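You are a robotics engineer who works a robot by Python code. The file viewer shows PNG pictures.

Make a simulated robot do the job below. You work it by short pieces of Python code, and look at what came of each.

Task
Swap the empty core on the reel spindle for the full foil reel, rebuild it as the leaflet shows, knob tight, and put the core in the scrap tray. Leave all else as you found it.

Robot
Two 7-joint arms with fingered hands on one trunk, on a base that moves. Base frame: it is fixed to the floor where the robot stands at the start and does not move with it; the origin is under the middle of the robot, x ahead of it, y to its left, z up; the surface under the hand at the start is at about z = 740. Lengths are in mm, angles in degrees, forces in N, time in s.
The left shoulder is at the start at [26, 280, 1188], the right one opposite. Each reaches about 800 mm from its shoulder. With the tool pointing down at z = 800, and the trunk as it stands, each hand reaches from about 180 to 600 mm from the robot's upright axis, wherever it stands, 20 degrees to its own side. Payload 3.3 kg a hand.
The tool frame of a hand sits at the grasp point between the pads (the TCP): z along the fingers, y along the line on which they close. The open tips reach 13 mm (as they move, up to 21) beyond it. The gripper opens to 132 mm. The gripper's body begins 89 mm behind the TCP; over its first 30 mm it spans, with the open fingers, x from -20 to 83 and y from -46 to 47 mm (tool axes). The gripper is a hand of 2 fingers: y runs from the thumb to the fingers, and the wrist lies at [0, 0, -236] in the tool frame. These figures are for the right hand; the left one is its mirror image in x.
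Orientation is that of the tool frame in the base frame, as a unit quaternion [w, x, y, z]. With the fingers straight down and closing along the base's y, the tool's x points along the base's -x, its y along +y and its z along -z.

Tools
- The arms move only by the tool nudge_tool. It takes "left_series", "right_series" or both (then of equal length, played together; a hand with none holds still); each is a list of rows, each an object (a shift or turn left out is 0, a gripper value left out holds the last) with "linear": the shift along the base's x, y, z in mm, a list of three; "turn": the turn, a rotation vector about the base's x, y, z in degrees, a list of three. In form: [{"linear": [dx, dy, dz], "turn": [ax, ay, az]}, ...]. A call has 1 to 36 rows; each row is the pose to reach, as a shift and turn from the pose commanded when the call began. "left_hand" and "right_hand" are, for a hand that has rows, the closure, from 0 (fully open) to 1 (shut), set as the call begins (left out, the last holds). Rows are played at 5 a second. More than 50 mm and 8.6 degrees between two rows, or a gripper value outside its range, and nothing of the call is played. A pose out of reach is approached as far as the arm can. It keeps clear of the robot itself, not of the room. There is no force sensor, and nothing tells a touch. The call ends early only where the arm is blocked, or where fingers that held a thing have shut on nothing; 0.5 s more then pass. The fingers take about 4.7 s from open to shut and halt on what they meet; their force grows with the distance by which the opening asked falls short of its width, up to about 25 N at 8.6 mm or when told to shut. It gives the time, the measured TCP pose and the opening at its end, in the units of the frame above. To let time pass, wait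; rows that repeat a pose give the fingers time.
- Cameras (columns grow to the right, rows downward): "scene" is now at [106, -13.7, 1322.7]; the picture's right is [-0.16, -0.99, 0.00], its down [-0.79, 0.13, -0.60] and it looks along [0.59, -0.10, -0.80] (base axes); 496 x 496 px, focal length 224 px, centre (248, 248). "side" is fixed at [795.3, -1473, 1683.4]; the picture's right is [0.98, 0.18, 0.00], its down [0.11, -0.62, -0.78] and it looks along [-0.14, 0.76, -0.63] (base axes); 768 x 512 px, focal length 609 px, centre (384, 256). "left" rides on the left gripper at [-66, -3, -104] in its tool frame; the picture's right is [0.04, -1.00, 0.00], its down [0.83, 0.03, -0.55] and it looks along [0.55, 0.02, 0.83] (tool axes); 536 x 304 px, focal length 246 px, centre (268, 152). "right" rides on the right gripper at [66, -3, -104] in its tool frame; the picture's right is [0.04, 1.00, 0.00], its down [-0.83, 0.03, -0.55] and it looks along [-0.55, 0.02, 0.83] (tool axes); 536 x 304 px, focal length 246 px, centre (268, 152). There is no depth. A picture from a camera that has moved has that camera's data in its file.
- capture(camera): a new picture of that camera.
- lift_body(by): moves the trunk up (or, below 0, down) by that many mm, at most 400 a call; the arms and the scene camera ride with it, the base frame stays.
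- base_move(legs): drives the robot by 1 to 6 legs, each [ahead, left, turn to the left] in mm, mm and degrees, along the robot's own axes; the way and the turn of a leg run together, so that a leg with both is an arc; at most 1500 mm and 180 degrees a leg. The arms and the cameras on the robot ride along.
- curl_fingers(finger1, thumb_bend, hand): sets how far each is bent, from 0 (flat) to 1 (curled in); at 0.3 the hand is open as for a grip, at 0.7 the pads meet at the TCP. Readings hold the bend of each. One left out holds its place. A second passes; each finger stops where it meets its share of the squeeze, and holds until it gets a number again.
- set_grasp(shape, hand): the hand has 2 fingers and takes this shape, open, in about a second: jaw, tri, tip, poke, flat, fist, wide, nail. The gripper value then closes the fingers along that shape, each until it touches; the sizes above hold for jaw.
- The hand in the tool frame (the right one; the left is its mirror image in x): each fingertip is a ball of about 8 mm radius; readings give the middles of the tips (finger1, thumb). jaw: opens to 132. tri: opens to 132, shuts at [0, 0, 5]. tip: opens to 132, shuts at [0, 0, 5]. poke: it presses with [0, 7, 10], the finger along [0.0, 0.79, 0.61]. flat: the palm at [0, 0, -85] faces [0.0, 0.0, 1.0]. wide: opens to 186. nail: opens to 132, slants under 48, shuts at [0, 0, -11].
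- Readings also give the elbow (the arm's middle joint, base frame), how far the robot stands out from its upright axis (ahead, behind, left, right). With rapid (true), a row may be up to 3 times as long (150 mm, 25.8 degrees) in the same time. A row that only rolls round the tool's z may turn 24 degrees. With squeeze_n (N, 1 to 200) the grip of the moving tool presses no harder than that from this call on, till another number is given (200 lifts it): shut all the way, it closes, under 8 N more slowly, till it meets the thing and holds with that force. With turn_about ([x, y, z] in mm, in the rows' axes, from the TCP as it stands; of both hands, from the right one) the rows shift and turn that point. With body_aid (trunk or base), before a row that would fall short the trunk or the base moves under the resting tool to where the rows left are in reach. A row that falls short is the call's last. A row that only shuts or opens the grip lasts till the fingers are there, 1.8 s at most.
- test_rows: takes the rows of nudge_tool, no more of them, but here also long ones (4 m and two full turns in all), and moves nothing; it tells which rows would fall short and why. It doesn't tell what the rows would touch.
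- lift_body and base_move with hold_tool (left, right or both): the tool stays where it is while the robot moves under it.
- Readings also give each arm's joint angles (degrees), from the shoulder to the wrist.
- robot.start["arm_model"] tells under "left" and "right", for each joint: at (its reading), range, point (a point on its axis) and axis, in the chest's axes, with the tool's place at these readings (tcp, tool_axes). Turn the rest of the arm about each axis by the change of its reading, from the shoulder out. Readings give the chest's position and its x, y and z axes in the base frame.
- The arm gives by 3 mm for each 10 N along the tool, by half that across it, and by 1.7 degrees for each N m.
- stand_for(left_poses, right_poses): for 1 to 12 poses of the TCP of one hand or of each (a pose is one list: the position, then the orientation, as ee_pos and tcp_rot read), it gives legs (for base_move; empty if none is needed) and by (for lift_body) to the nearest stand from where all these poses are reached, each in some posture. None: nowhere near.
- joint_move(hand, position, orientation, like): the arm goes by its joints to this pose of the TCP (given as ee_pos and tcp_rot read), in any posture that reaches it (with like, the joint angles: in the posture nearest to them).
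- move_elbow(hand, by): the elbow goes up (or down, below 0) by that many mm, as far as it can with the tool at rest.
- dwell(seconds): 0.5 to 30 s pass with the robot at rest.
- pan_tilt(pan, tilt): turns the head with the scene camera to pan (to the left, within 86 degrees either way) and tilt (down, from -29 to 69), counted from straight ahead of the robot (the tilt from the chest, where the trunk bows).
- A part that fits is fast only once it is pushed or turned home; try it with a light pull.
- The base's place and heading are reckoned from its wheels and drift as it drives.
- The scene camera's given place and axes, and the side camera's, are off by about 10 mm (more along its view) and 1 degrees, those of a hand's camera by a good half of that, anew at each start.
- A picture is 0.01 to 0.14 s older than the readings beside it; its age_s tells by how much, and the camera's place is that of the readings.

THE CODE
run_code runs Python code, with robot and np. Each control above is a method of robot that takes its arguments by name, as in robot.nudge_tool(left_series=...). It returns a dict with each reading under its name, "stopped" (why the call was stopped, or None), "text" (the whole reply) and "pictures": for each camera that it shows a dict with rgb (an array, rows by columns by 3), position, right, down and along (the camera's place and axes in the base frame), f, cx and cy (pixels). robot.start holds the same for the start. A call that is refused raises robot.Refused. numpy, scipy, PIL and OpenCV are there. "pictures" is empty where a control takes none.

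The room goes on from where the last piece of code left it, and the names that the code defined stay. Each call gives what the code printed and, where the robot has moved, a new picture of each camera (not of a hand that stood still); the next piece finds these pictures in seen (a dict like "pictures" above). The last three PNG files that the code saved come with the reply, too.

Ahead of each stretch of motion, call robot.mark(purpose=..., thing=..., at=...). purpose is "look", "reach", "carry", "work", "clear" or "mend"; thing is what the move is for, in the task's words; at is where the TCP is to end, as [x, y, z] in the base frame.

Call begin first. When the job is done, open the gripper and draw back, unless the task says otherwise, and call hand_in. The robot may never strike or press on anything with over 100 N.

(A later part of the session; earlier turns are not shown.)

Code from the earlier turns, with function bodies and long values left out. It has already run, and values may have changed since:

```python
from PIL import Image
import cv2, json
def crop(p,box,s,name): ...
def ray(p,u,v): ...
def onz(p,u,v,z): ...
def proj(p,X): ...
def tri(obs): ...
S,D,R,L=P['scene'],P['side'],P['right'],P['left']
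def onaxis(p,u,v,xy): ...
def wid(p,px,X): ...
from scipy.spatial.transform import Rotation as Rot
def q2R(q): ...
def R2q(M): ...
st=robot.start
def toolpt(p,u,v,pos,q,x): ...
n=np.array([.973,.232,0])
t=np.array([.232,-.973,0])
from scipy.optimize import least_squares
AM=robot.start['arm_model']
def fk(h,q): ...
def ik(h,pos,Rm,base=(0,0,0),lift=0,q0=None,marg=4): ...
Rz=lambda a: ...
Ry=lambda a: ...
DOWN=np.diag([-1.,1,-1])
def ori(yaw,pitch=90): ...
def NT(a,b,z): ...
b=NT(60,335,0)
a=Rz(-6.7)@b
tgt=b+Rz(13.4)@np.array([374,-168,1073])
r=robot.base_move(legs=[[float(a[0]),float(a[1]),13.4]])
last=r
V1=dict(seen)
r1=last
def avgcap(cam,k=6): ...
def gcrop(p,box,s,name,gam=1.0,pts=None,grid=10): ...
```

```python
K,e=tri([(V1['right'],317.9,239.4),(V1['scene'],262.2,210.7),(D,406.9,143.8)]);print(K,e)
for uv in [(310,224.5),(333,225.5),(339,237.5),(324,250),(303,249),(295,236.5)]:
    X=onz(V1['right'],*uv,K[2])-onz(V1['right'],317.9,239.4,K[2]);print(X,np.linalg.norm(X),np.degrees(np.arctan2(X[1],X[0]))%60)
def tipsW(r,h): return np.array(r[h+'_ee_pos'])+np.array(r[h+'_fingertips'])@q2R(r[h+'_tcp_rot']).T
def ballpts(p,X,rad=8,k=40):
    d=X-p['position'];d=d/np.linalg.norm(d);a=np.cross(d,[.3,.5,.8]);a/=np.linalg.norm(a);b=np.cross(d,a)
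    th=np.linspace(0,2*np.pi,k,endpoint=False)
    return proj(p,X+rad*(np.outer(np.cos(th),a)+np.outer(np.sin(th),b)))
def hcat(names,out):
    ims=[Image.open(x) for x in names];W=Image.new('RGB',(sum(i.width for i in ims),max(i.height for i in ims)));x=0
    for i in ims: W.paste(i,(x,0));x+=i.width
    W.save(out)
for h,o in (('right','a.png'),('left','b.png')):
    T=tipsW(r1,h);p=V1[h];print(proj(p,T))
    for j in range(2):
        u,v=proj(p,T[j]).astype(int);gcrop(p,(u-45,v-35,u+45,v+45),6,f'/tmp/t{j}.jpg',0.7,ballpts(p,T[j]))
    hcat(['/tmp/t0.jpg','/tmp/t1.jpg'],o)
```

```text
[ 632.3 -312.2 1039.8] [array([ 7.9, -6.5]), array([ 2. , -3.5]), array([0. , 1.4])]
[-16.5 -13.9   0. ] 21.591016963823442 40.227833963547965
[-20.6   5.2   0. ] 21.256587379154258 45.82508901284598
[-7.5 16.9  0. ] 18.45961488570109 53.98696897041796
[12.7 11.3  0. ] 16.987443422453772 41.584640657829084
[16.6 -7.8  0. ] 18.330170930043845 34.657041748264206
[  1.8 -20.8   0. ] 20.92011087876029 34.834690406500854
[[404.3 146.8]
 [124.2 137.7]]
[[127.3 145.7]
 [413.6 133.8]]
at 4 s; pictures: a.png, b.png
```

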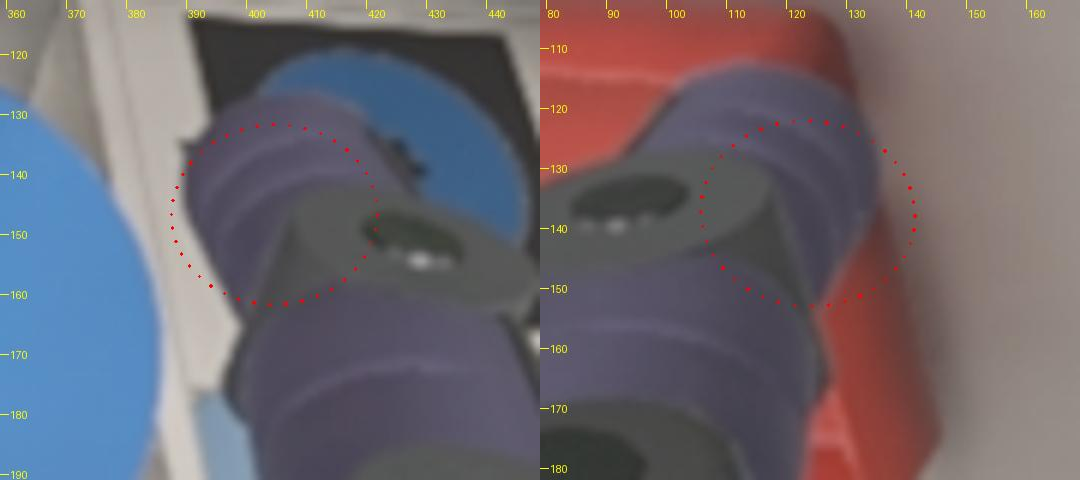

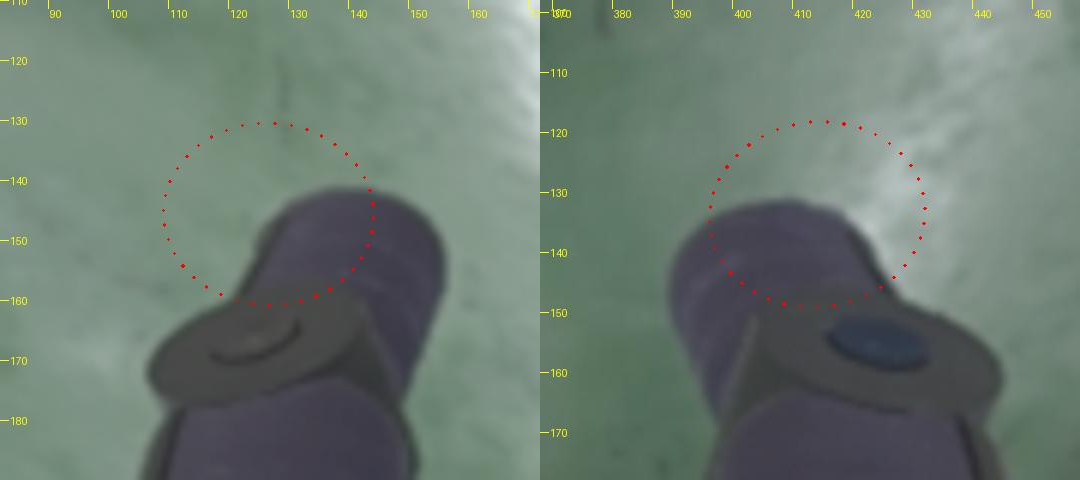

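```python
from scipy.spatial.transform import Slerp
from scipy.ndimage import gaussian_filter1d
CMD={h:[np.array(last[h+'_ee_pos'],float),q2R(last[h+'_tcp_rot'])] for h in ('left','right')}
def meas(h,r=None):
    r=r or last; return np.array(r[h+'_ee_pos'],float),q2R(r[h+'_tcp_rot'])
def plan(h,wps,v=40,w=7.5,smooth=0.7,nmin=2,start=None,N=None):
    p0,R0=start or CMD[h];ps=[p0];Rs=[R0]
    for p,M in wps:
        ps.append(ps[-1] if p is None else np.array(p,float));Rs.append(Rs[-1] if M is None else M)
    s=[0]
    for i in range(1,len(ps)):
        s.append(s[-1]+max(np.linalg.norm(ps[i]-ps[i-1])/v,np.degrees(Rot.from_matrix(Rs[i]@Rs[i-1].T).magnitude())/w,1e-3))
    ss=np.linspace(0,s[-1],600);ps=np.array(ps)
    Pp=np.stack([np.interp(ss,s,ps[:,k]) for k in range(3)],1)
    Q=Slerp(s,Rot.from_matrix(Rs))(np.clip(ss,0,s[-1])).as_quat()
    for i in range(1,len(Q)):
        if Q[i]@Q[i-1]<0: Q[i]*=-1
    A=np.c_[Pp,Q]
    if len(wps)>1 and smooth:
        B=np.r_[2*A[0]-A[:0:-1],A,2*A[-1]-A[-2::-1]];A=gaussian_filter1d(B,smooth/s[-1]*600,axis=0)[599:1199]
    N=N or max(nmin,int(np.ceil(s[-1]+(2 if s[-1]>4 else 1))))
    wt=np.ones(N)
    if N>=6: wt[[0,-1]]=.33;wt[[1,-2]]=.7
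    elif N>=3: wt[[0,-1]]=.5
    u=np.cumsum(wt)/wt.sum()*s[-1]
    out=np.stack([np.interp(u,ss,A[:,k]) for k in range(7)],1)
    return [(o[:3],Rot.from_quat(o[3:]).as_matrix()) for o in out]
def torows(h,poses):
    p0,R0=CMD[h];rows=[];prev=np.zeros(3)
    for p,M in poses:
        rv=Rot.from_matrix(M@R0.T).as_rotvec(degrees=True);a=np.linalg.norm(rv)
        if a>1e-6:
            c=[rv/a*(a+360*k) for k in (-2,-1,0,1)];rv=min(c,key=lambda x:np.linalg.norm(x-prev))
        prev=rv;rows.append({'linear':[float(x) for x in p-p0],'turn':[float(x) for x in rv]})
    return rows
def rep(h,r=None):
    r=r or last;p,M=meas(h,r)
    print(h,'stop:',r['stopped'],'pos',p,'dpos',p-CMD[h][0],'drot',np.round(Rot.from_matrix(M@CMD[h][1].T).as_rotvec(degrees=True),2).tolist(),'w',r[h+'_width'],'tips',r[h+'_fingertips'],'q',r[h+'_joint angles'],'chest z',r['chest position'][2])
def play(h,poses,hand=None,quiet=False,**kw):
    global last
    a={h+'_series':torows(h,poses)}
    if hand is not None: a[h+'_hand']=float(hand)
    r=robot.nudge_tool(**a,**kw);last=r
    CMD[h]=[poses[-1][0].copy(),poses[-1][1].copy()]
    if not quiet or r['stopped']: rep(h)
    if r['stopped']: print(r['text'])
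    return r
def test(h,poses):
    r=robot.test_rows(**{h+'_series':torows(h,poses)});print(r['text']);return r
ps=plan('right',[([632,-312,1078],ori(-78))]);print(len(ps))
tr=test('right',ps);print(tr.keys())
```

```text
15
every row is in reach
right fingertips at the last pose, as now bent (base frame): [[702.0, -296.0, 1075.0], [557.0, -327.0, 1075.0]]
dict_keys(['stopped', 'text', 'every row is in reach', 'right fingertips at the last pose, as now bent (base frame)', 'pictures'])
at 4 s; pictures: scene, side
```

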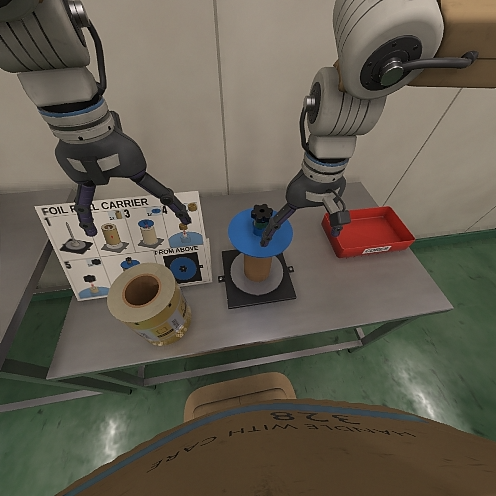

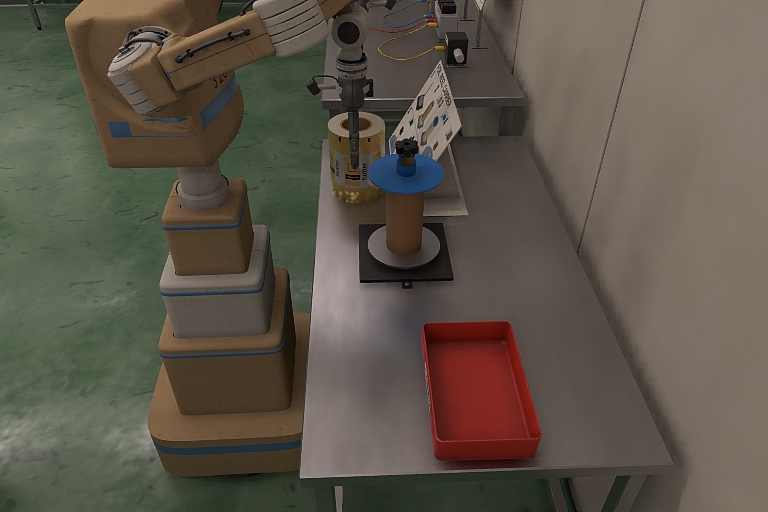

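```python
robot.mark(purpose='reach',thing='knob',at=[632,-312,1036])
r2=play('right',ps,hand=0.47)
V2={c_:avgcap(c_) for c_ in ('right','scene','side')}
gcrop(V2['right'],(170,20,380,190),5,'a.png',0.6)
gcrop(V2['side'],(360,60,460,200),6,'b.png',0.7)
```

```text
right stop: None pos [ 629.3 -311.7 1079.8] dpos [-2.7  0.3  1.8] drot [0.09, -0.07, -0.07] w 71.4 tips [[0.3, 42.9, 4.7], [-0.4, -44.5, 5.3]] q [118.3, -6.9, -124.8, 54.7, -75.1, 43.8, 150.6] chest z 1266.5
at 8 s; pictures: scene, right, side, a.png, b.png
```

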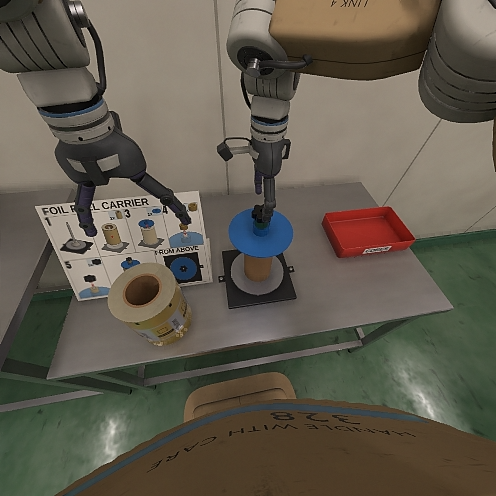

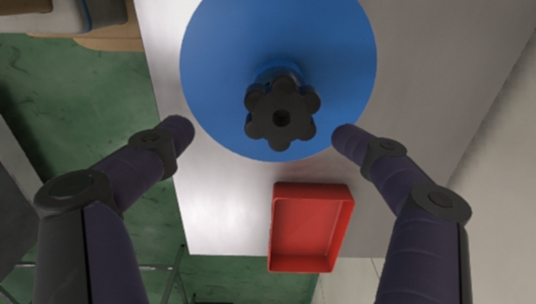

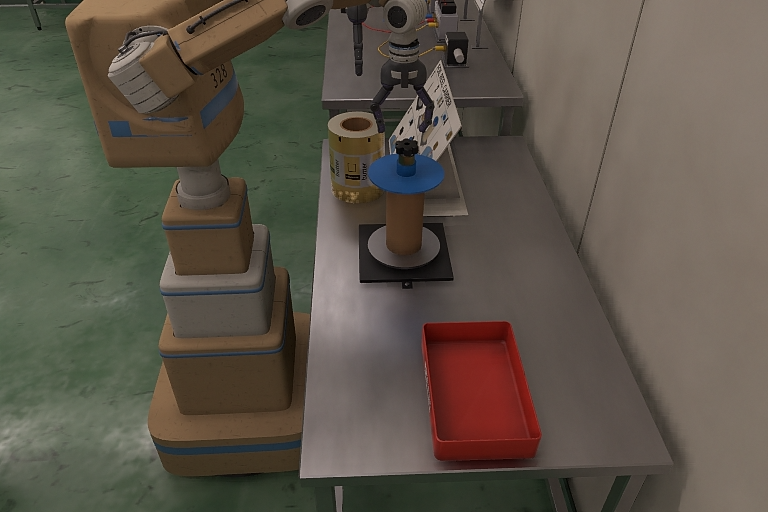

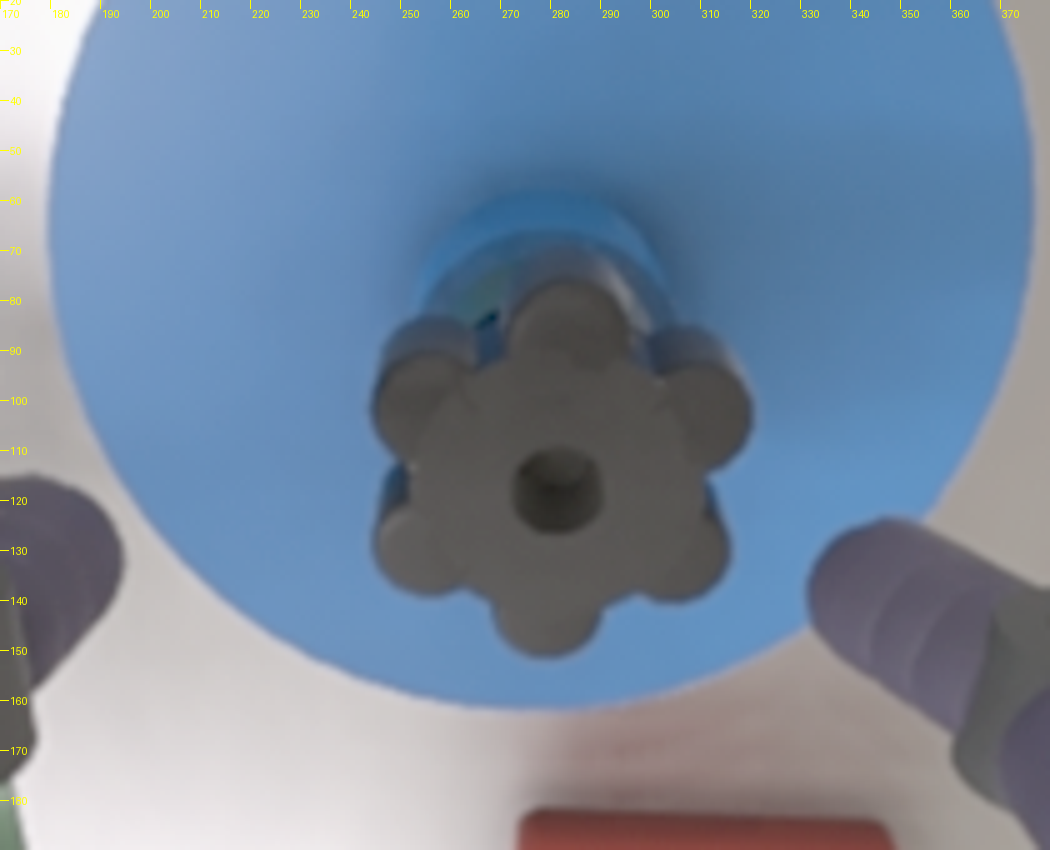

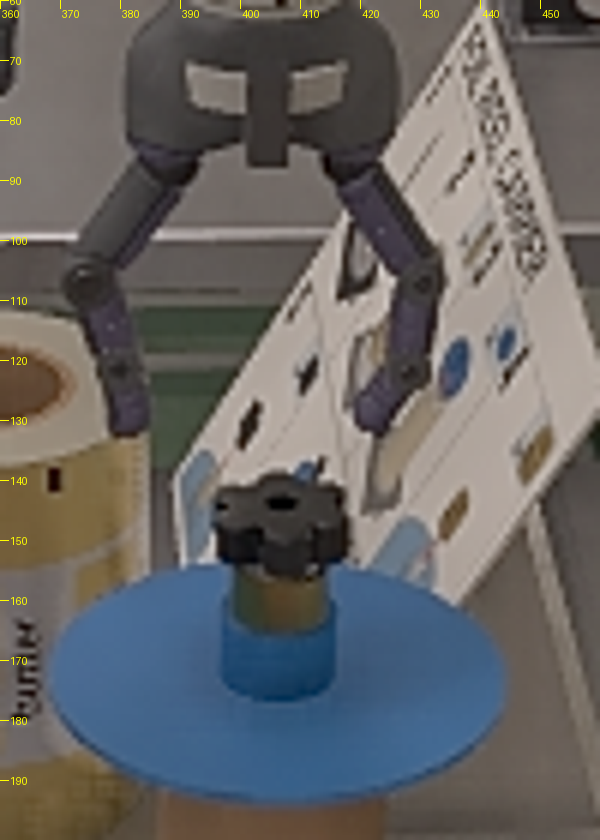

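```python
from scipy.ndimage import map_coordinates
def blue_edge(p,step=3):
    a=p['rgb'].astype(float);s=(a[...,2]-a[...,0])/(a[...,2]+a[...,0]+1)
    m=((s>0.27)&(a[...,1]>a[...,0]*1.15)).astype(np.uint8)
    cs,_=cv2.findContours(m,cv2.RETR_EXTERNAL,cv2.CHAIN_APPROX_NONE);c=max(cs,key=cv2.contourArea)[:,0,:].astype(float)
    return c[::step]+.5
def circ(c,z,rad,k=90,a0=0,a1=360):
    th=np.radians(np.linspace(a0,a1,k,endpoint=False));return np.c_[c[0]+rad*np.cos(th),c[1]+rad*np.sin(th),np.full(k,z)]
def snap(p,uv,rng=3,thr=6,closed=True):
    a=p['rgb'].astype(float);tn=np.gradient(uv,axis=0);nn=np.c_[tn[:,1],-tn[:,0]];nn/=np.linalg.norm(nn,axis=1)[:,None]
    s=np.arange(-rng-1,rng+1.01,.25);out=[]
    for q,d in zip(uv,nn):
        X=q+np.outer(s,d)
        if X.min()<1 or X[:,0].max()>a.shape[1]-1 or X[:,1].max()>a.shape[0]-1: continue
        pr=np.stack([map_coordinates(a[...,k],[X[:,1]-.5,X[:,0]-.5],order=1) for k in range(3)],1)
        g=np.linalg.norm(gaussian_filter1d(pr,2.5,axis=0,order=1),axis=1)*4;i=np.argmax(g[4:-4])+4
        if g[i]>thr and 4<i<len(s)-5: out.append(X[i])
    return np.array(out)
def corr(p,c):
    A=np.stack([p['right'],p['down'],p['along']],1);U,_,Vt=np.linalg.svd(A);A=U@Vt
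    B=A@Rot.from_rotvec(np.radians(c[3:6])).as_matrix();q=dict(p)
    q.update(position=p['position']+A@c[:3],right=B[:,0],down=B[:,1],along=B[:,2]);return q
# flange rim edges
FE=[]
for cam,p in (('right',V1['right']),('right',V2['right']),('side',V1['side']),('scene',V1['scene']),('left',V1['left'])):
    e=blue_edge(p);X=np.array([onz(p,u,v,970) for u,v in e])
    f=least_squares(lambda x:np.linalg.norm(X[:,:2]-x[:2],axis=1)-x[2],[632,-312,85],loss='cauchy',f_scale=1.).x
    e=snap(p,proj(p,circ(f,970,f[2],120)),2);FE.append((cam,p,e));print(cam,f,len(e))
gcrop(V2['right'],(150,90,380,290),4.5,'a.png',0.7,FE[1][2])
gcrop(V1['side'],(290,210,560,490),4,'b.png',0.7)
gcrop(V1['right'],(200,20,400,160),5,'c.png',0.7)
```

```text
right [ 640.4 -316.6   85.5] 106
right [ 639.5 -310.9   84. ] 84
side [ 632.6 -310.7   84. ] 113
scene [ 619.7 -306.8   81.9] 110
left [ 632.6 -313.6   83.8] 31
at 8 s; pictures: a.png, b.png, c.png
```

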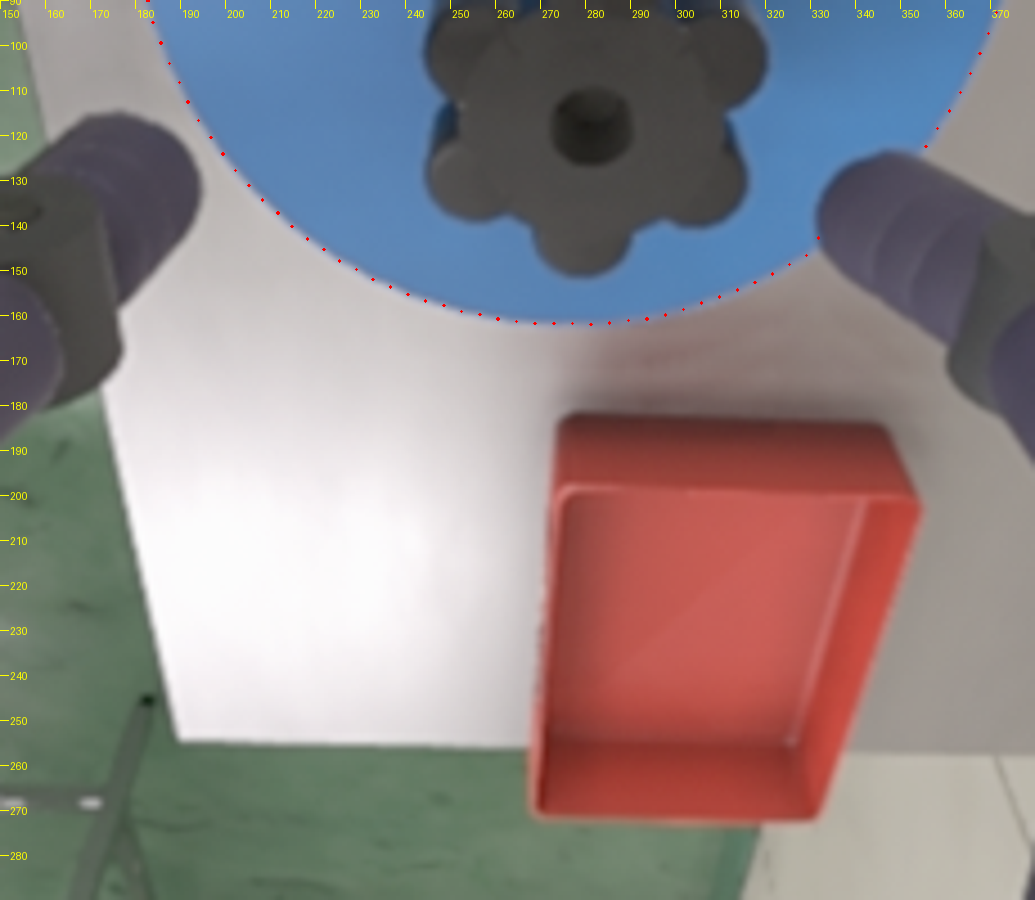

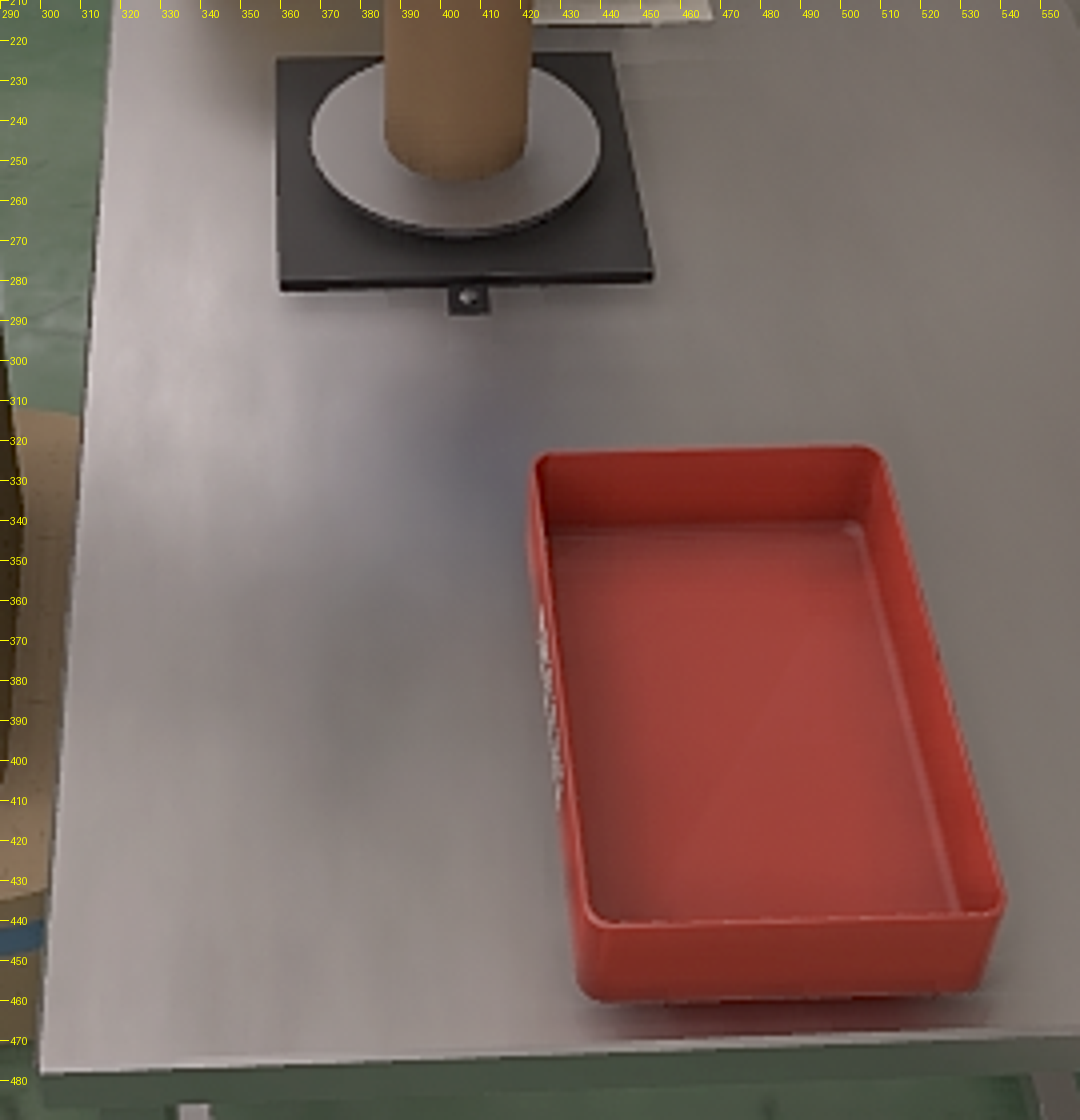

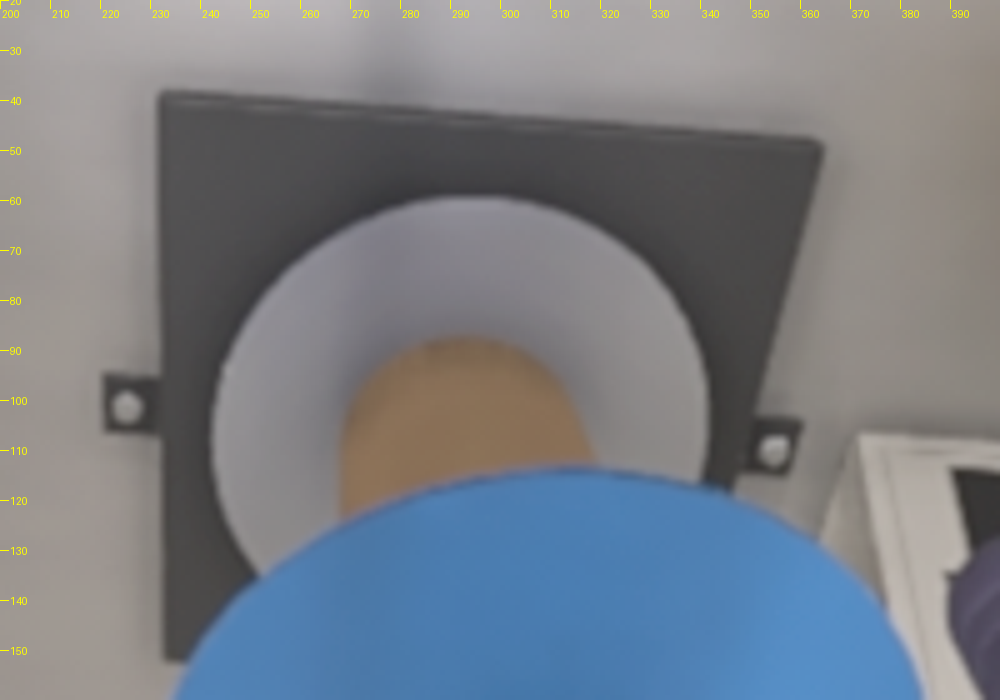

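```python
gcrop(V2['scene'],(210,170,460,330),4.5,'a.png',0.7)
gcrop(V1['left'],(80,0,440,140),3.2,'b.png',1)
gcrop(V1['scene'],(30,190,230,390),4.5,'c.png',0.8)
```

```text
at 8 s; pictures: a.png, b.png, c.png
```

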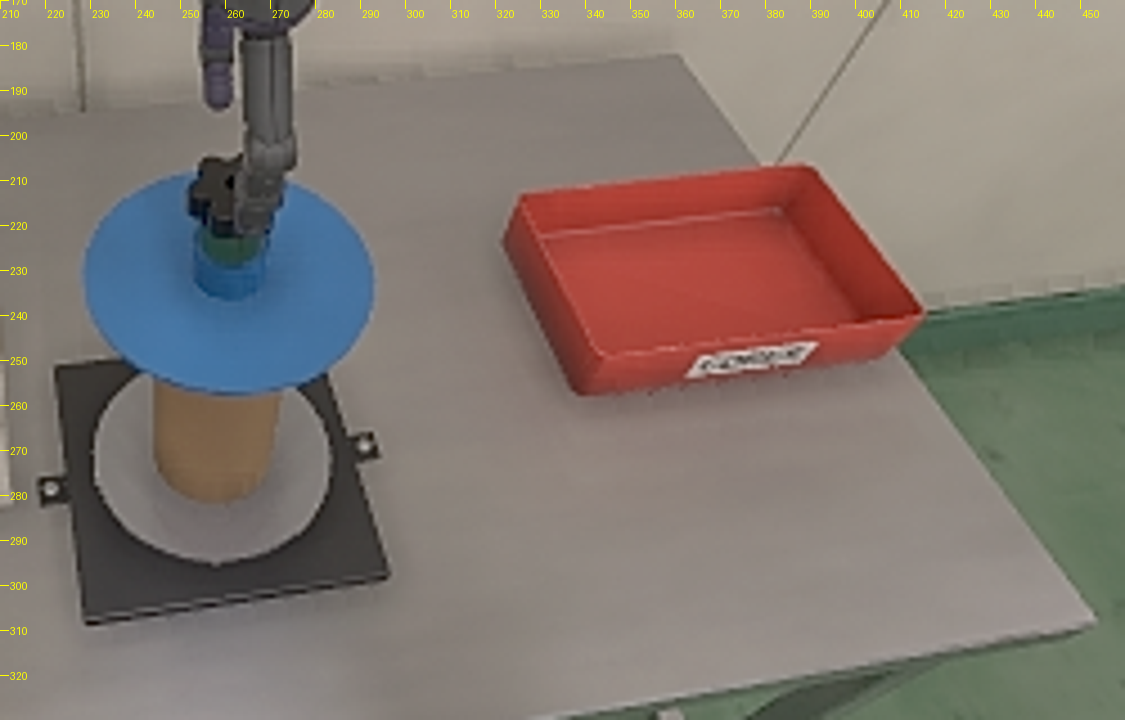

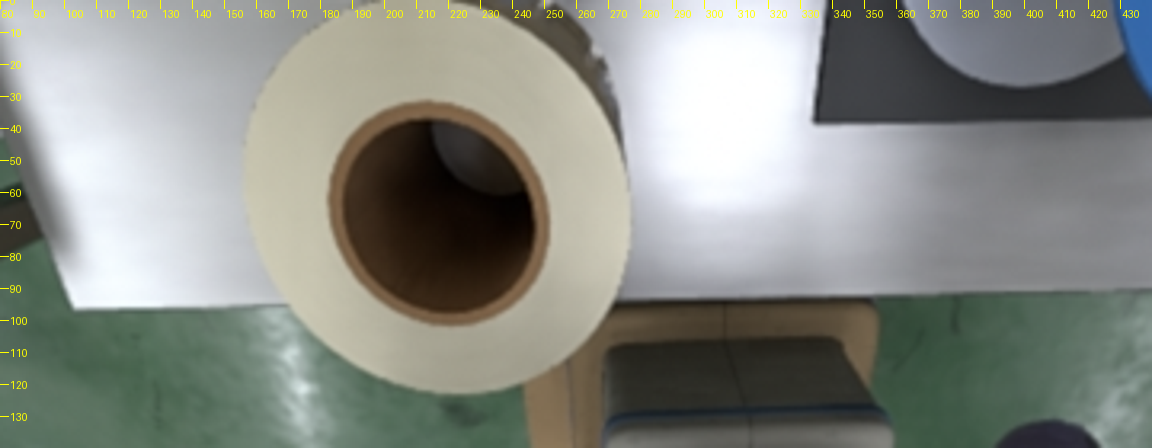

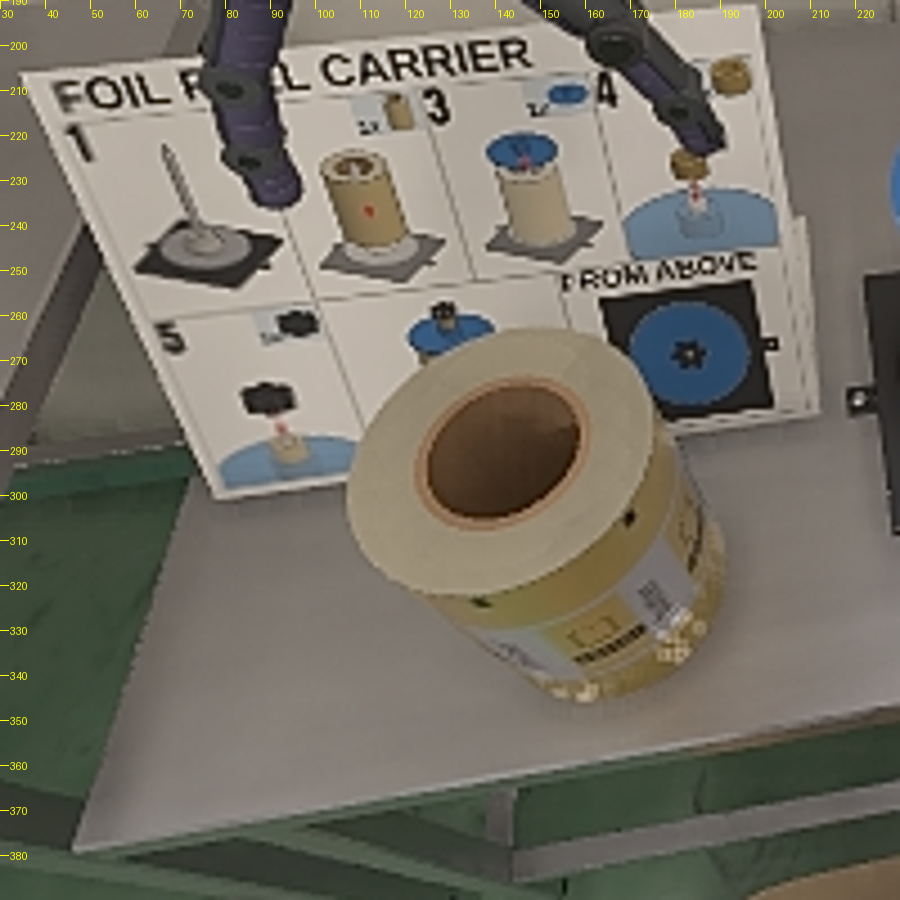

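```python
VW={'R1':('right',V1['right']),'R2':('right',V2['right']),'S1':('scene',V1['scene']),'S2':('scene',V2['scene']),'D':('side',V2['side']),'L1':('left',V1['left'])}
PT={'knob':dict(R1=(317.9,239.4),R2=(281.4,118.1),S1=(262.2,210.7),D=(406.9,143.8)),
'tFR':dict(R2=(189.3,254.6),D=(299.8,478),S2=(453.8,307.6)),'tFL':dict(L1=(103,96.5),S1=(46.2,379),D=(322.3,139)),'tBR':dict(S2=(360.8,182),D=(673,464)),
'boltR':dict(R1=(225.3,101.2),S2=(291,269),D=(407,284)),'boltL':dict(R1=(354.6,110),S2=(221.3,278.7),S1=(220.8,278.3)),
'bFL':dict(R1=(364.8,49.5),S2=(228.8,307.8),D=(359.2,224.7),L1=(334.3,38.7)),'bFR':dict(R1=(231.6,39.5),S2=(296.5,297.3),D=(360,280.3)),'bBR':dict(R1=(232.8,152),D=(453.3,277.7)),'bBL':dict(S2=(222,251.2),D=(442.8,223.2)),
'yNL':dict(R2=(273.3,197.3),D=(422,323),S2=(343.5,249.5)),'yFL':dict(R2=(355.5,200),D=(510.3,321),S2=(324.7,213.2)),'yFR':dict(R2=(332,273),D=(542.5,438.3),S2=(390,206)),'yNR':dict(R2=(267.3,271.7),D=(435.7,441.3),S2=(416.3,239.5)),
'leaf':dict(R1=(372,106.7),S1=(212,281.7))}
a1,a2,l1=tipsW(r1,'right'),tipsW(r2,'right'),tipsW(r1,'left')
KN=[('R1',a1[0],(406.5,141.3)),('R1',a1[1],(117.5,128)),('R2',a2[0],(347.3,138.6)),('R2',a2[1],(177.8,130.3)),('D',a2[0],(421.7,128.5)),('D',a2[1],(381,129.5)),('S2',a2[0],(258.5,190.8)),('S2',a2[1],(266.3,218.8)),('L1',l1[0],(139.5,156)),('L1',l1[1],(406,146)),('S1',l1[0],(91,231)),('S1',l1[1],(186.5,220.3)),('S1',a1[0],(264,243))]
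def ell_edges(p,uvs,z,rng=2):
    X=np.array([onz(p,u,v,z) for u,v in uvs]);m=X.mean(0)
    f=least_squares(lambda x:np.linalg.norm(X[:,:2]-x[:2],axis=1)-x[2],[m[0],m[1],40]).x
    return snap(p,proj(p,circ(f,z,f[2],60)),rng)
CI={'fl':[(c_,p,e) for c_,p,e in FE],
 'ro':[('left',V1['left'],ell_edges(V1['left'],[(156,50),(277,66),(222,123),(175,12)],935)),('scene',V1['scene'],ell_edges(V1['scene'],[(107,302),(152,262.7),(175,284),(130,322)],935))],
 'ri':[('left',V1['left'],ell_edges(V1['left'],[(187,63),(247.5,69),(214,37),(220,98)],935,1.5)),('scene',V1['scene'],ell_edges(V1['scene'],[(125,294),(159,286),(146,275.5),(138,305)],935,1))],
 'lo':[('right',V1['right'],ell_edges(V1['right'],[(242.5,105),(342,103),(294,59),(251,134)],765)),('scene',V2['scene'],ell_edges(V2['scene'],[(230.7,272),(283.7,272),(258,295)],765)),('side',V1['side'],ell_edges(V1['side'],[(367.7,245),(440,244),(404,267),(385,227)],765,1.5))]}
CAMS=['right','left','scene','side']
def BA():
    names=list(PT);X0=[tri([(VW[k][1],*uv) for k,uv in PT[m].items()])[0] for m in names]
    x0=np.r_[np.zeros(24),np.ravel(X0),970,85,455,-38,935,74,38,765,88]
    def un(x): return {c:x[6*i:6*i+6] for i,c in enumerate(CAMS)},dict(zip(names,x[24:-9].reshape(-1,3))),x[-9:]
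    def f(x,verb=False):
        C,X,g=un(x);W={k:corr(p,C[c]) for k,(c,p) in VW.items()};res=[]
        for c in CAMS: res+=list(C[c]/(np.array([5,5,7,.6,.6,.6])*(1 if c in('right','left') else 1.8)))
        for m in names:
            for k,uv in PT[m].items():
                e=proj(W[k],X[m])-uv;res+=list(e/(0.3 if m=='knob' else 0.6))
                if verb and abs(e).max()>.9: print(m,k,e)
        for k,Y,uv in KN:
            e=proj(W[k],Y)-uv;res+=list(e/1.0)
            if verb: print('tip',k,e)
        for grp in (['tFR','tFL','tBR'],['bFL','bFR','bBR','bBL'],['yNL','yFL','yFR','yNR'],['boltR','boltL']):
            z=np.array([X[m][2] for m in grp]);res+=list((z-z.mean())/1.)
        res+=list((np.mean([X[m][:2] for m in ['bFL','bFR','bBR','bBL']],0)-X['knob'][:2])/1.)
        for nm,(c0,z,rad) in dict(fl=(X['knob'][:2],g[0],g[1]),ro=(g[2:4],g[4],g[5]),ri=(g[2:4],g[4],g[6]),lo=(X['knob'][:2],g[7],g[8])).items():
            for c,p,e in CI[nm]:
                q=corr(p,C[c]);Y=onzs(q,e,z);sc=q['f']/np.linalg.norm(Y.mean(0)-q['position'])
                d=(np.linalg.norm(Y[:,:2]-c0,axis=1)-rad)*sc;res+=list(np.sign(d)*np.sqrt(np.log1p((d/.7)**2))*0.5)
                if verb: print(nm,c,round(np.median(abs(d)),2))
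        return np.array(res)
    s=least_squares(f,x0,loss='soft_l1',f_scale=2);f(s.x,True);return un(s.x)
def onzs(p,e,z):
    d=p['along']+np.outer((e[:,0]-p['cx'])/p['f'],p['right'])+np.outer((e[:,1]-p['cy'])/p['f'],p['down'])
    return p['position']+d*((z-p['position'][2])/d[:,2])[:,None]
CC,XX,G=BA()
for c_ in CC: print(c_,np.round(CC[c_],2).tolist())
for m in XX: print(m,XX[m],round(XX[m]@n),round(XX[m]@t))
print(G)
```

```text
yNR S2 [-0.1  1. ]
tip R1 [-1.6 -1.4]
tip R1 [-0.1 -1.5]
tip R2 [-0.1  1.4]
tip R2 [-1.9  1.7]
tip D [ 0.3 -0. ]
tip D [-0.2 -0.1]
tip S2 [0.4 0.1]
tip S2 [ 0.3 -0.6]
tip L1 [-0.2 -0.2]
tip L1 [ 0.3 -0.4]
tip S1 [-0.6  0.2]
tip S1 [-0.7 -0.1]
tip S1 [0.4 0.3]
fl right 0.47
fl right 0.21
fl side 0.44
fl scene 0.2
fl left 0.17
ro left 0.16
ro scene 0.14
ri left 0.1
ri scene 0.09
lo right 0.12
lo scene 0.23
lo side 0.14
right [0.21, 5.64, 3.47, 0.54, 0.48, -0.69]
left [-2.11, -6.89, -9.32, -0.52, 0.23, -0.15]
scene [-5.33, -20.28, 0.99, -0.43, 1.27, 0.6]
side [4.8, 1.78, 4.16, -0.02, 0.19, -0.02]
knob [ 641.2 -314.  1042.3] 551 454
tFR [ 561.7 -942.   738.1] 328 1047
tFL [295.9 221.4 737.5] 339 -147
tBR [1188.1 -799.9  737.5] 970 1054
boltR [ 667.1 -432.2  746.5] 549 575
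boltL [ 613.9 -194.9  746.3] 552 332
bFL [ 511.8 -231.6  750.6] 444 344
bFR [ 560.  -443.2  750.7] 442 561
bBR [ 770.  -395.4  750.7] 657 563
bBL [ 723.4 -184.4  750.4] 661 347
yNL [ 722.4 -601.9  799.2] 563 753
yFL [ 896.4 -563.8  798.7] 741 757
yFR [ 956.1 -832.6  798.8] 737 1032
yNR [ 781.4 -870.8  799.3] 558 1029
leaf [ 598.5 -167.3  747.1] 544 302
[971.2  84.6 469.2 -48.1 940.1  74.9  37.4 768.6  88.1]
at 8 s; pictures: none, as the robot has not moved
```

```python
def cam(c_,p): return corr(p,CC[c_])
AX=XX['knob'][:2].copy()
p=cam('right',V2['right']);c0=onz(p,281.4,118.1,1042.3)
for uv in [(283.6,88),(308.8,103),(305,130.3),(279.3,142),(256,129),(255.8,101.5)]:
    X=onz(p,*uv,1042.3)-c0;print(X,round(np.linalg.norm(X),1),round(np.degrees(np.arctan2(X[1],X[0]))%60,1))
print('valley',np.linalg.norm(onz(p,251.5,115,1042.3)-onz(p,311,117,1042.3)),'hole',np.linalg.norm(onz(p,272.4,118,1042.3)-onz(p,290.6,118.5,1042.3)))
p=cam('right',V1['right'])
def edgez(p,u,v,rad,c=None):
    c=AX if c is None else c
    o,d=ray(p,u,v);A=d[:2]@d[:2];B=2*d[:2]@(o[:2]-c);C=(o[:2]-c)@(o[:2]-c)-rad**2
    return o+d*(-B-np.sqrt(B*B-4*A*C))/(2*A)
print('hub bottom',edgez(p,308,170,21),'hub top',edgez(p,311,187.5,21),'collar bottom',edgez(p,311,190,17),'lobe bottom',edgez(p,308,205.5,26),'lobe top',edgez(p,310,219,26))
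gcrop(p,(270,155,360,265),9,'a.png',0.55,proj(p,np.r_[circ(AX,972,21,30),circ(AX,999,21,30),circ(AX,999,17,30),circ(AX,1023,17,30),circ(AX,1042.3,26,30)]))
p=cam('side',V1['side'])
gcrop(p,(385,132,430,182),18,'b.png',0.55,proj(p,np.r_[circ(AX,972,21,30),circ(AX,999,21,30),circ(AX,1023,17,30),circ(AX,1042.3,26,30)]))
```

```text
[-4.4 18.9  0. ] 19.4 43.1
[13.2 14.   0. ] 19.3 46.7
[17.4 -4.3  0. ] 17.9 46.1
[  3.8 -17.2   0. ] 17.6 42.3
[-13.7 -11.7   0. ] 18.0 40.6
[-18.2   6.5   0. ] 19.4 40.4
valley 37.509443834562134 hole 11.531570656280172
hub bottom [ 621.3 -320.7  971.8] hub top [ 621.6 -321.6  999.5] collar bottom [ 625.3 -320.   998.6] lobe bottom [ 620.2 -329.4 1026.8] lobe top [ 620.5 -329.7 1041.6]
at 8 s; pictures: a.png, b.png
```

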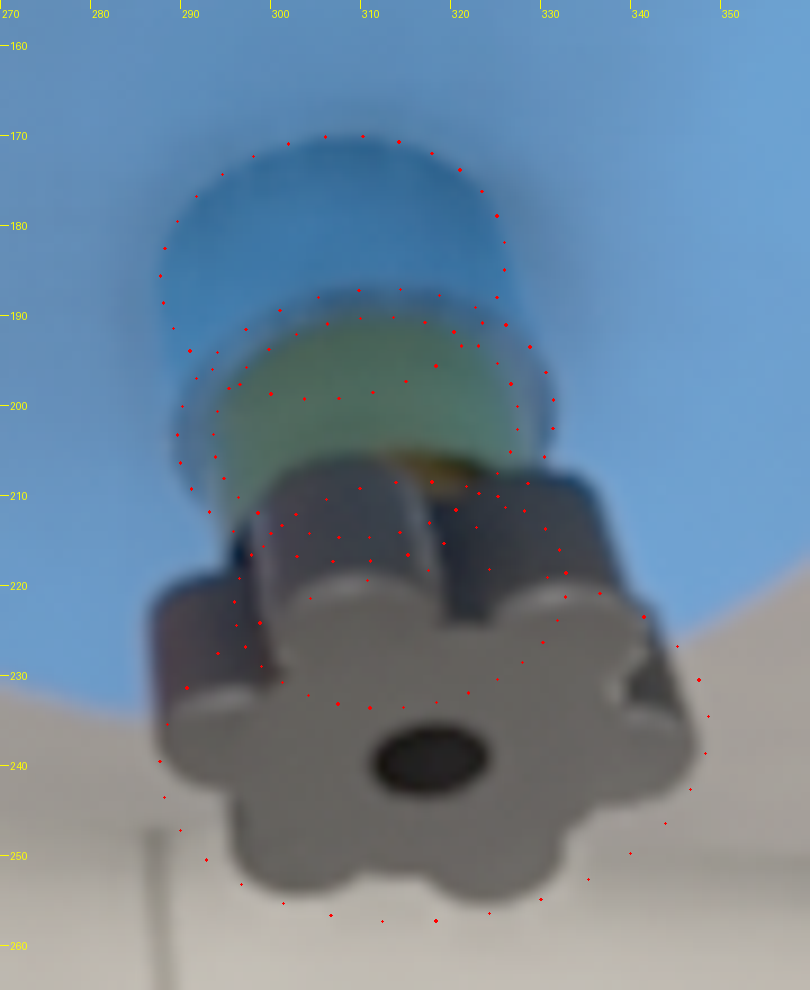

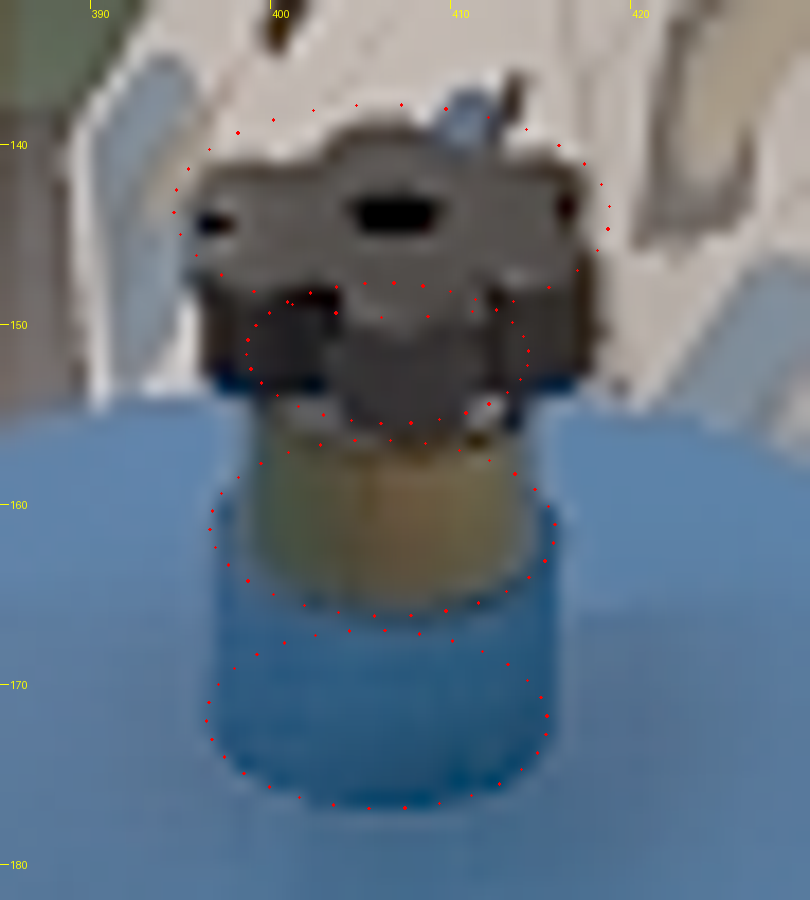

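```python
CMD['right'][0]=np.array([629.4,-311.6,1079.9])
robot.mark(purpose='reach',thing='knob',at=[641.2,-314,1039.5])
YK=-76.7
r3=play('right',plan('right',[([640.5,-314,1062],ori(YK)),([641.2,-314,1039.5],None)],v=14),hand=0.57)
V3={c_:avgcap(c_,4) for c_ in ('right','side')}
p=cam('right',V3['right'])
gcrop(p,(180,70,350,200),6,'a.png',0.55,np.r_[proj(p,np.r_[circ(AX,1042.3,5.8,20),circ(AX,1042.3,26,40)]),ballpts(p,tipsW(r3,'right')[0]),ballpts(p,tipsW(r3,'right')[1])])
gcrop(V3['side'],(365,100,450,185),10,'b.png',0.6)
```

```text
right stop: None pos [ 641.7 -315.2 1038.6] dpos [ 0.5 -1.2 -0.9] drot [-0.18, 0.14, -0.39] w 56.9 tips [[-0.2, 36.5, 4.3], [-0.6, -36.7, 5.1]] q [112.7, -6.6, -126.2, 52.5, -72.0, 40.5, 149.4] chest z 1266.5
at 10 s; pictures: scene, right, side, a.png, b.png
```

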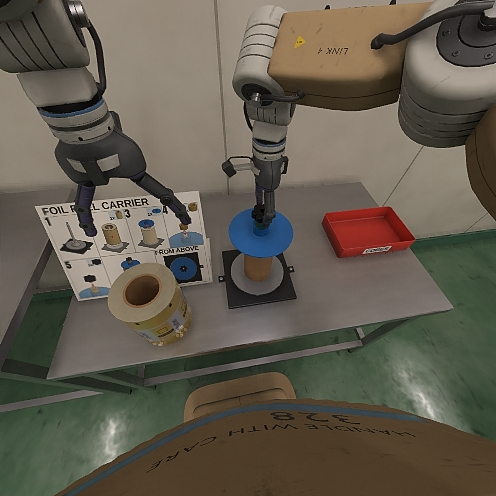

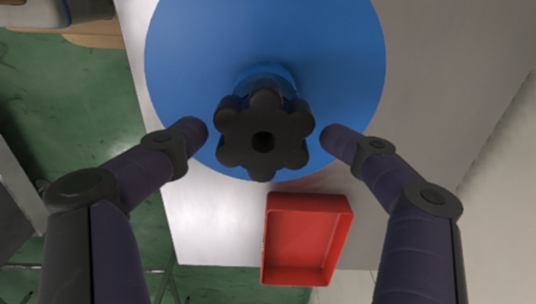

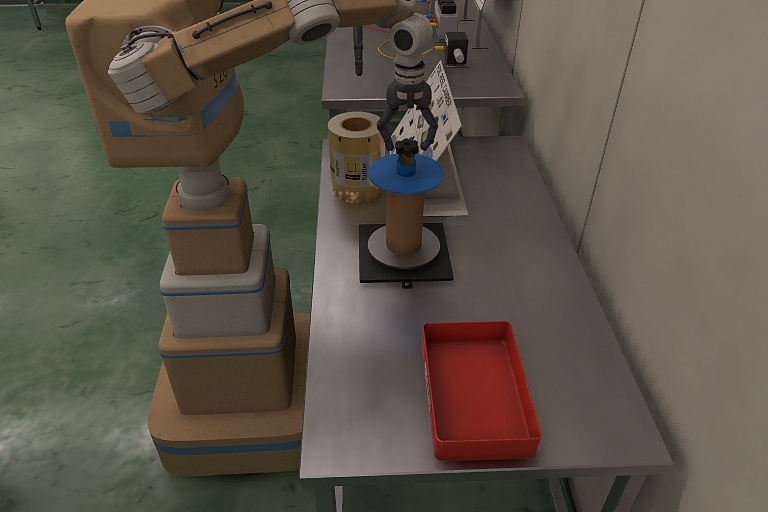

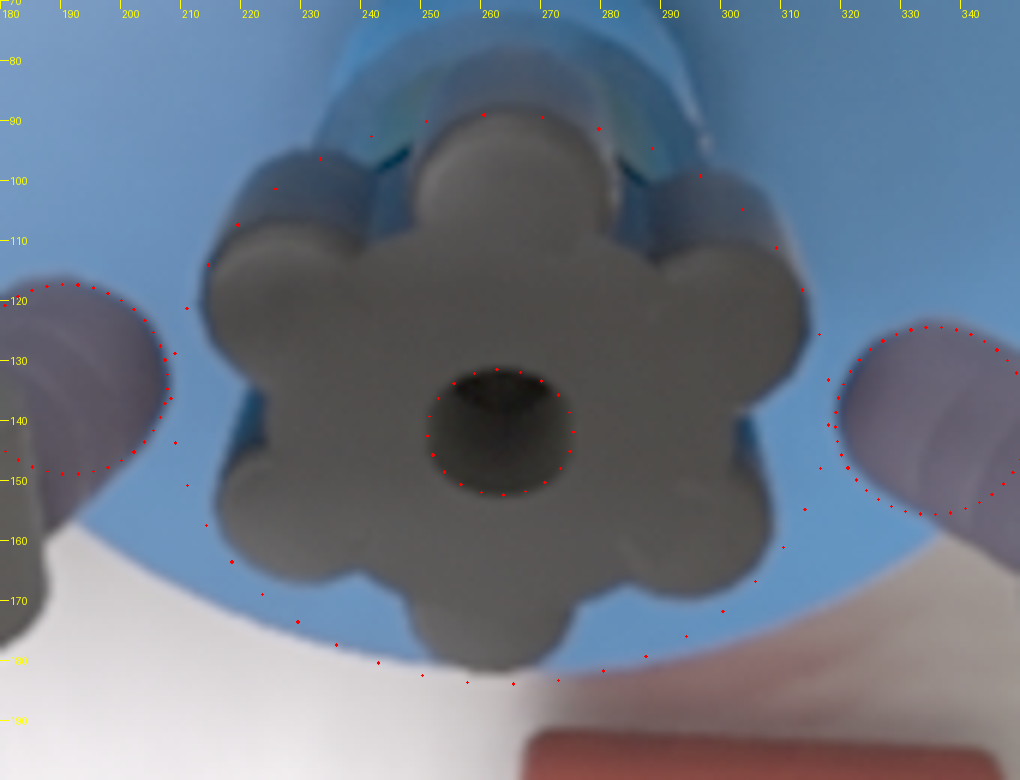

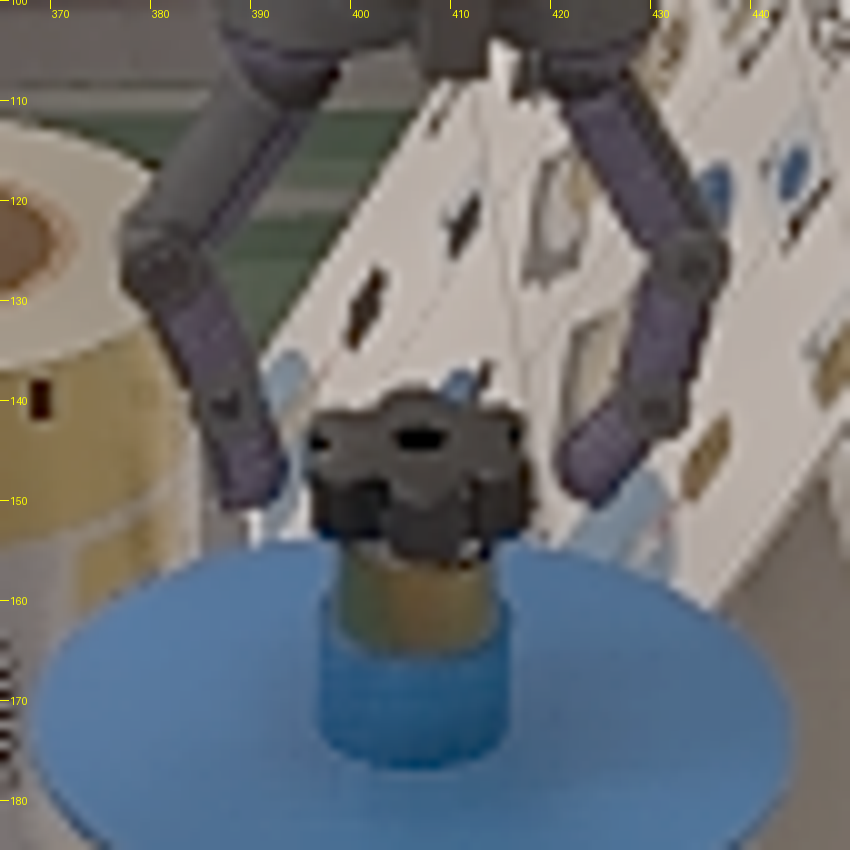

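```python
robot.mark(purpose='work',thing='knob',at=[641.2,-314,1039.5])
PK=np.array([641.0,-313.4,1039.9])
r=play('right',[(PK,ori(YK))]*4,hand=1.0)
def roll(h,p0,y0,dy,dz,step=20,ramp=True):
    N=int(np.ceil(abs(dy)/step))+(1 if ramp else 0);wt=np.ones(N)
    if ramp and N>2: wt[[0,-1]]=.5
    u=np.cumsum(wt)/wt.sum()
    return [(np.array(p0)+[0,0,dz*a],ori(y0+dy*a)) for a in u]
Va=avgcap('right',3)
r=play('right',roll('right',PK,YK,60,0.3,step=12))
Vb=avgcap('right',3)
for v_,o in ((Va,'a.png'),(Vb,'b.png')):
    p=cam('right',v_);gcrop(p,(180,70,350,200),5,o,0.55,proj(p,np.r_[circ(AX,1042.3,5.8,20),circ(AX,1042.3,26,40)]))
```

```text
right stop: None pos [ 641.8 -313.9 1039.5] dpos [ 0.8 -0.5 -0.4] drot [-0.11, 0.23, -0.23] w 37.5 tips [[-0.3, 25.7, 3.7], [0.7, -26.2, 4.2]] q [112.7, -7.0, -126.4, 52.1, -72.0, 40.8, 149.1] chest z 1266.5
right stop: None pos [ 641.7 -313.8 1039.8] dpos [ 0.7 -0.4 -0.4] drot [-0.1, 0.13, 0.15] w 37.3 tips [[-0.3, 25.7, 3.7], [0.7, -26.2, 4.2]] q [115.8, -7.0, -132.6, 57.4, -63.1, 44.7, 96.0] chest z 1266.7
at 14 s; pictures: scene, right, side, a.png, b.png
```

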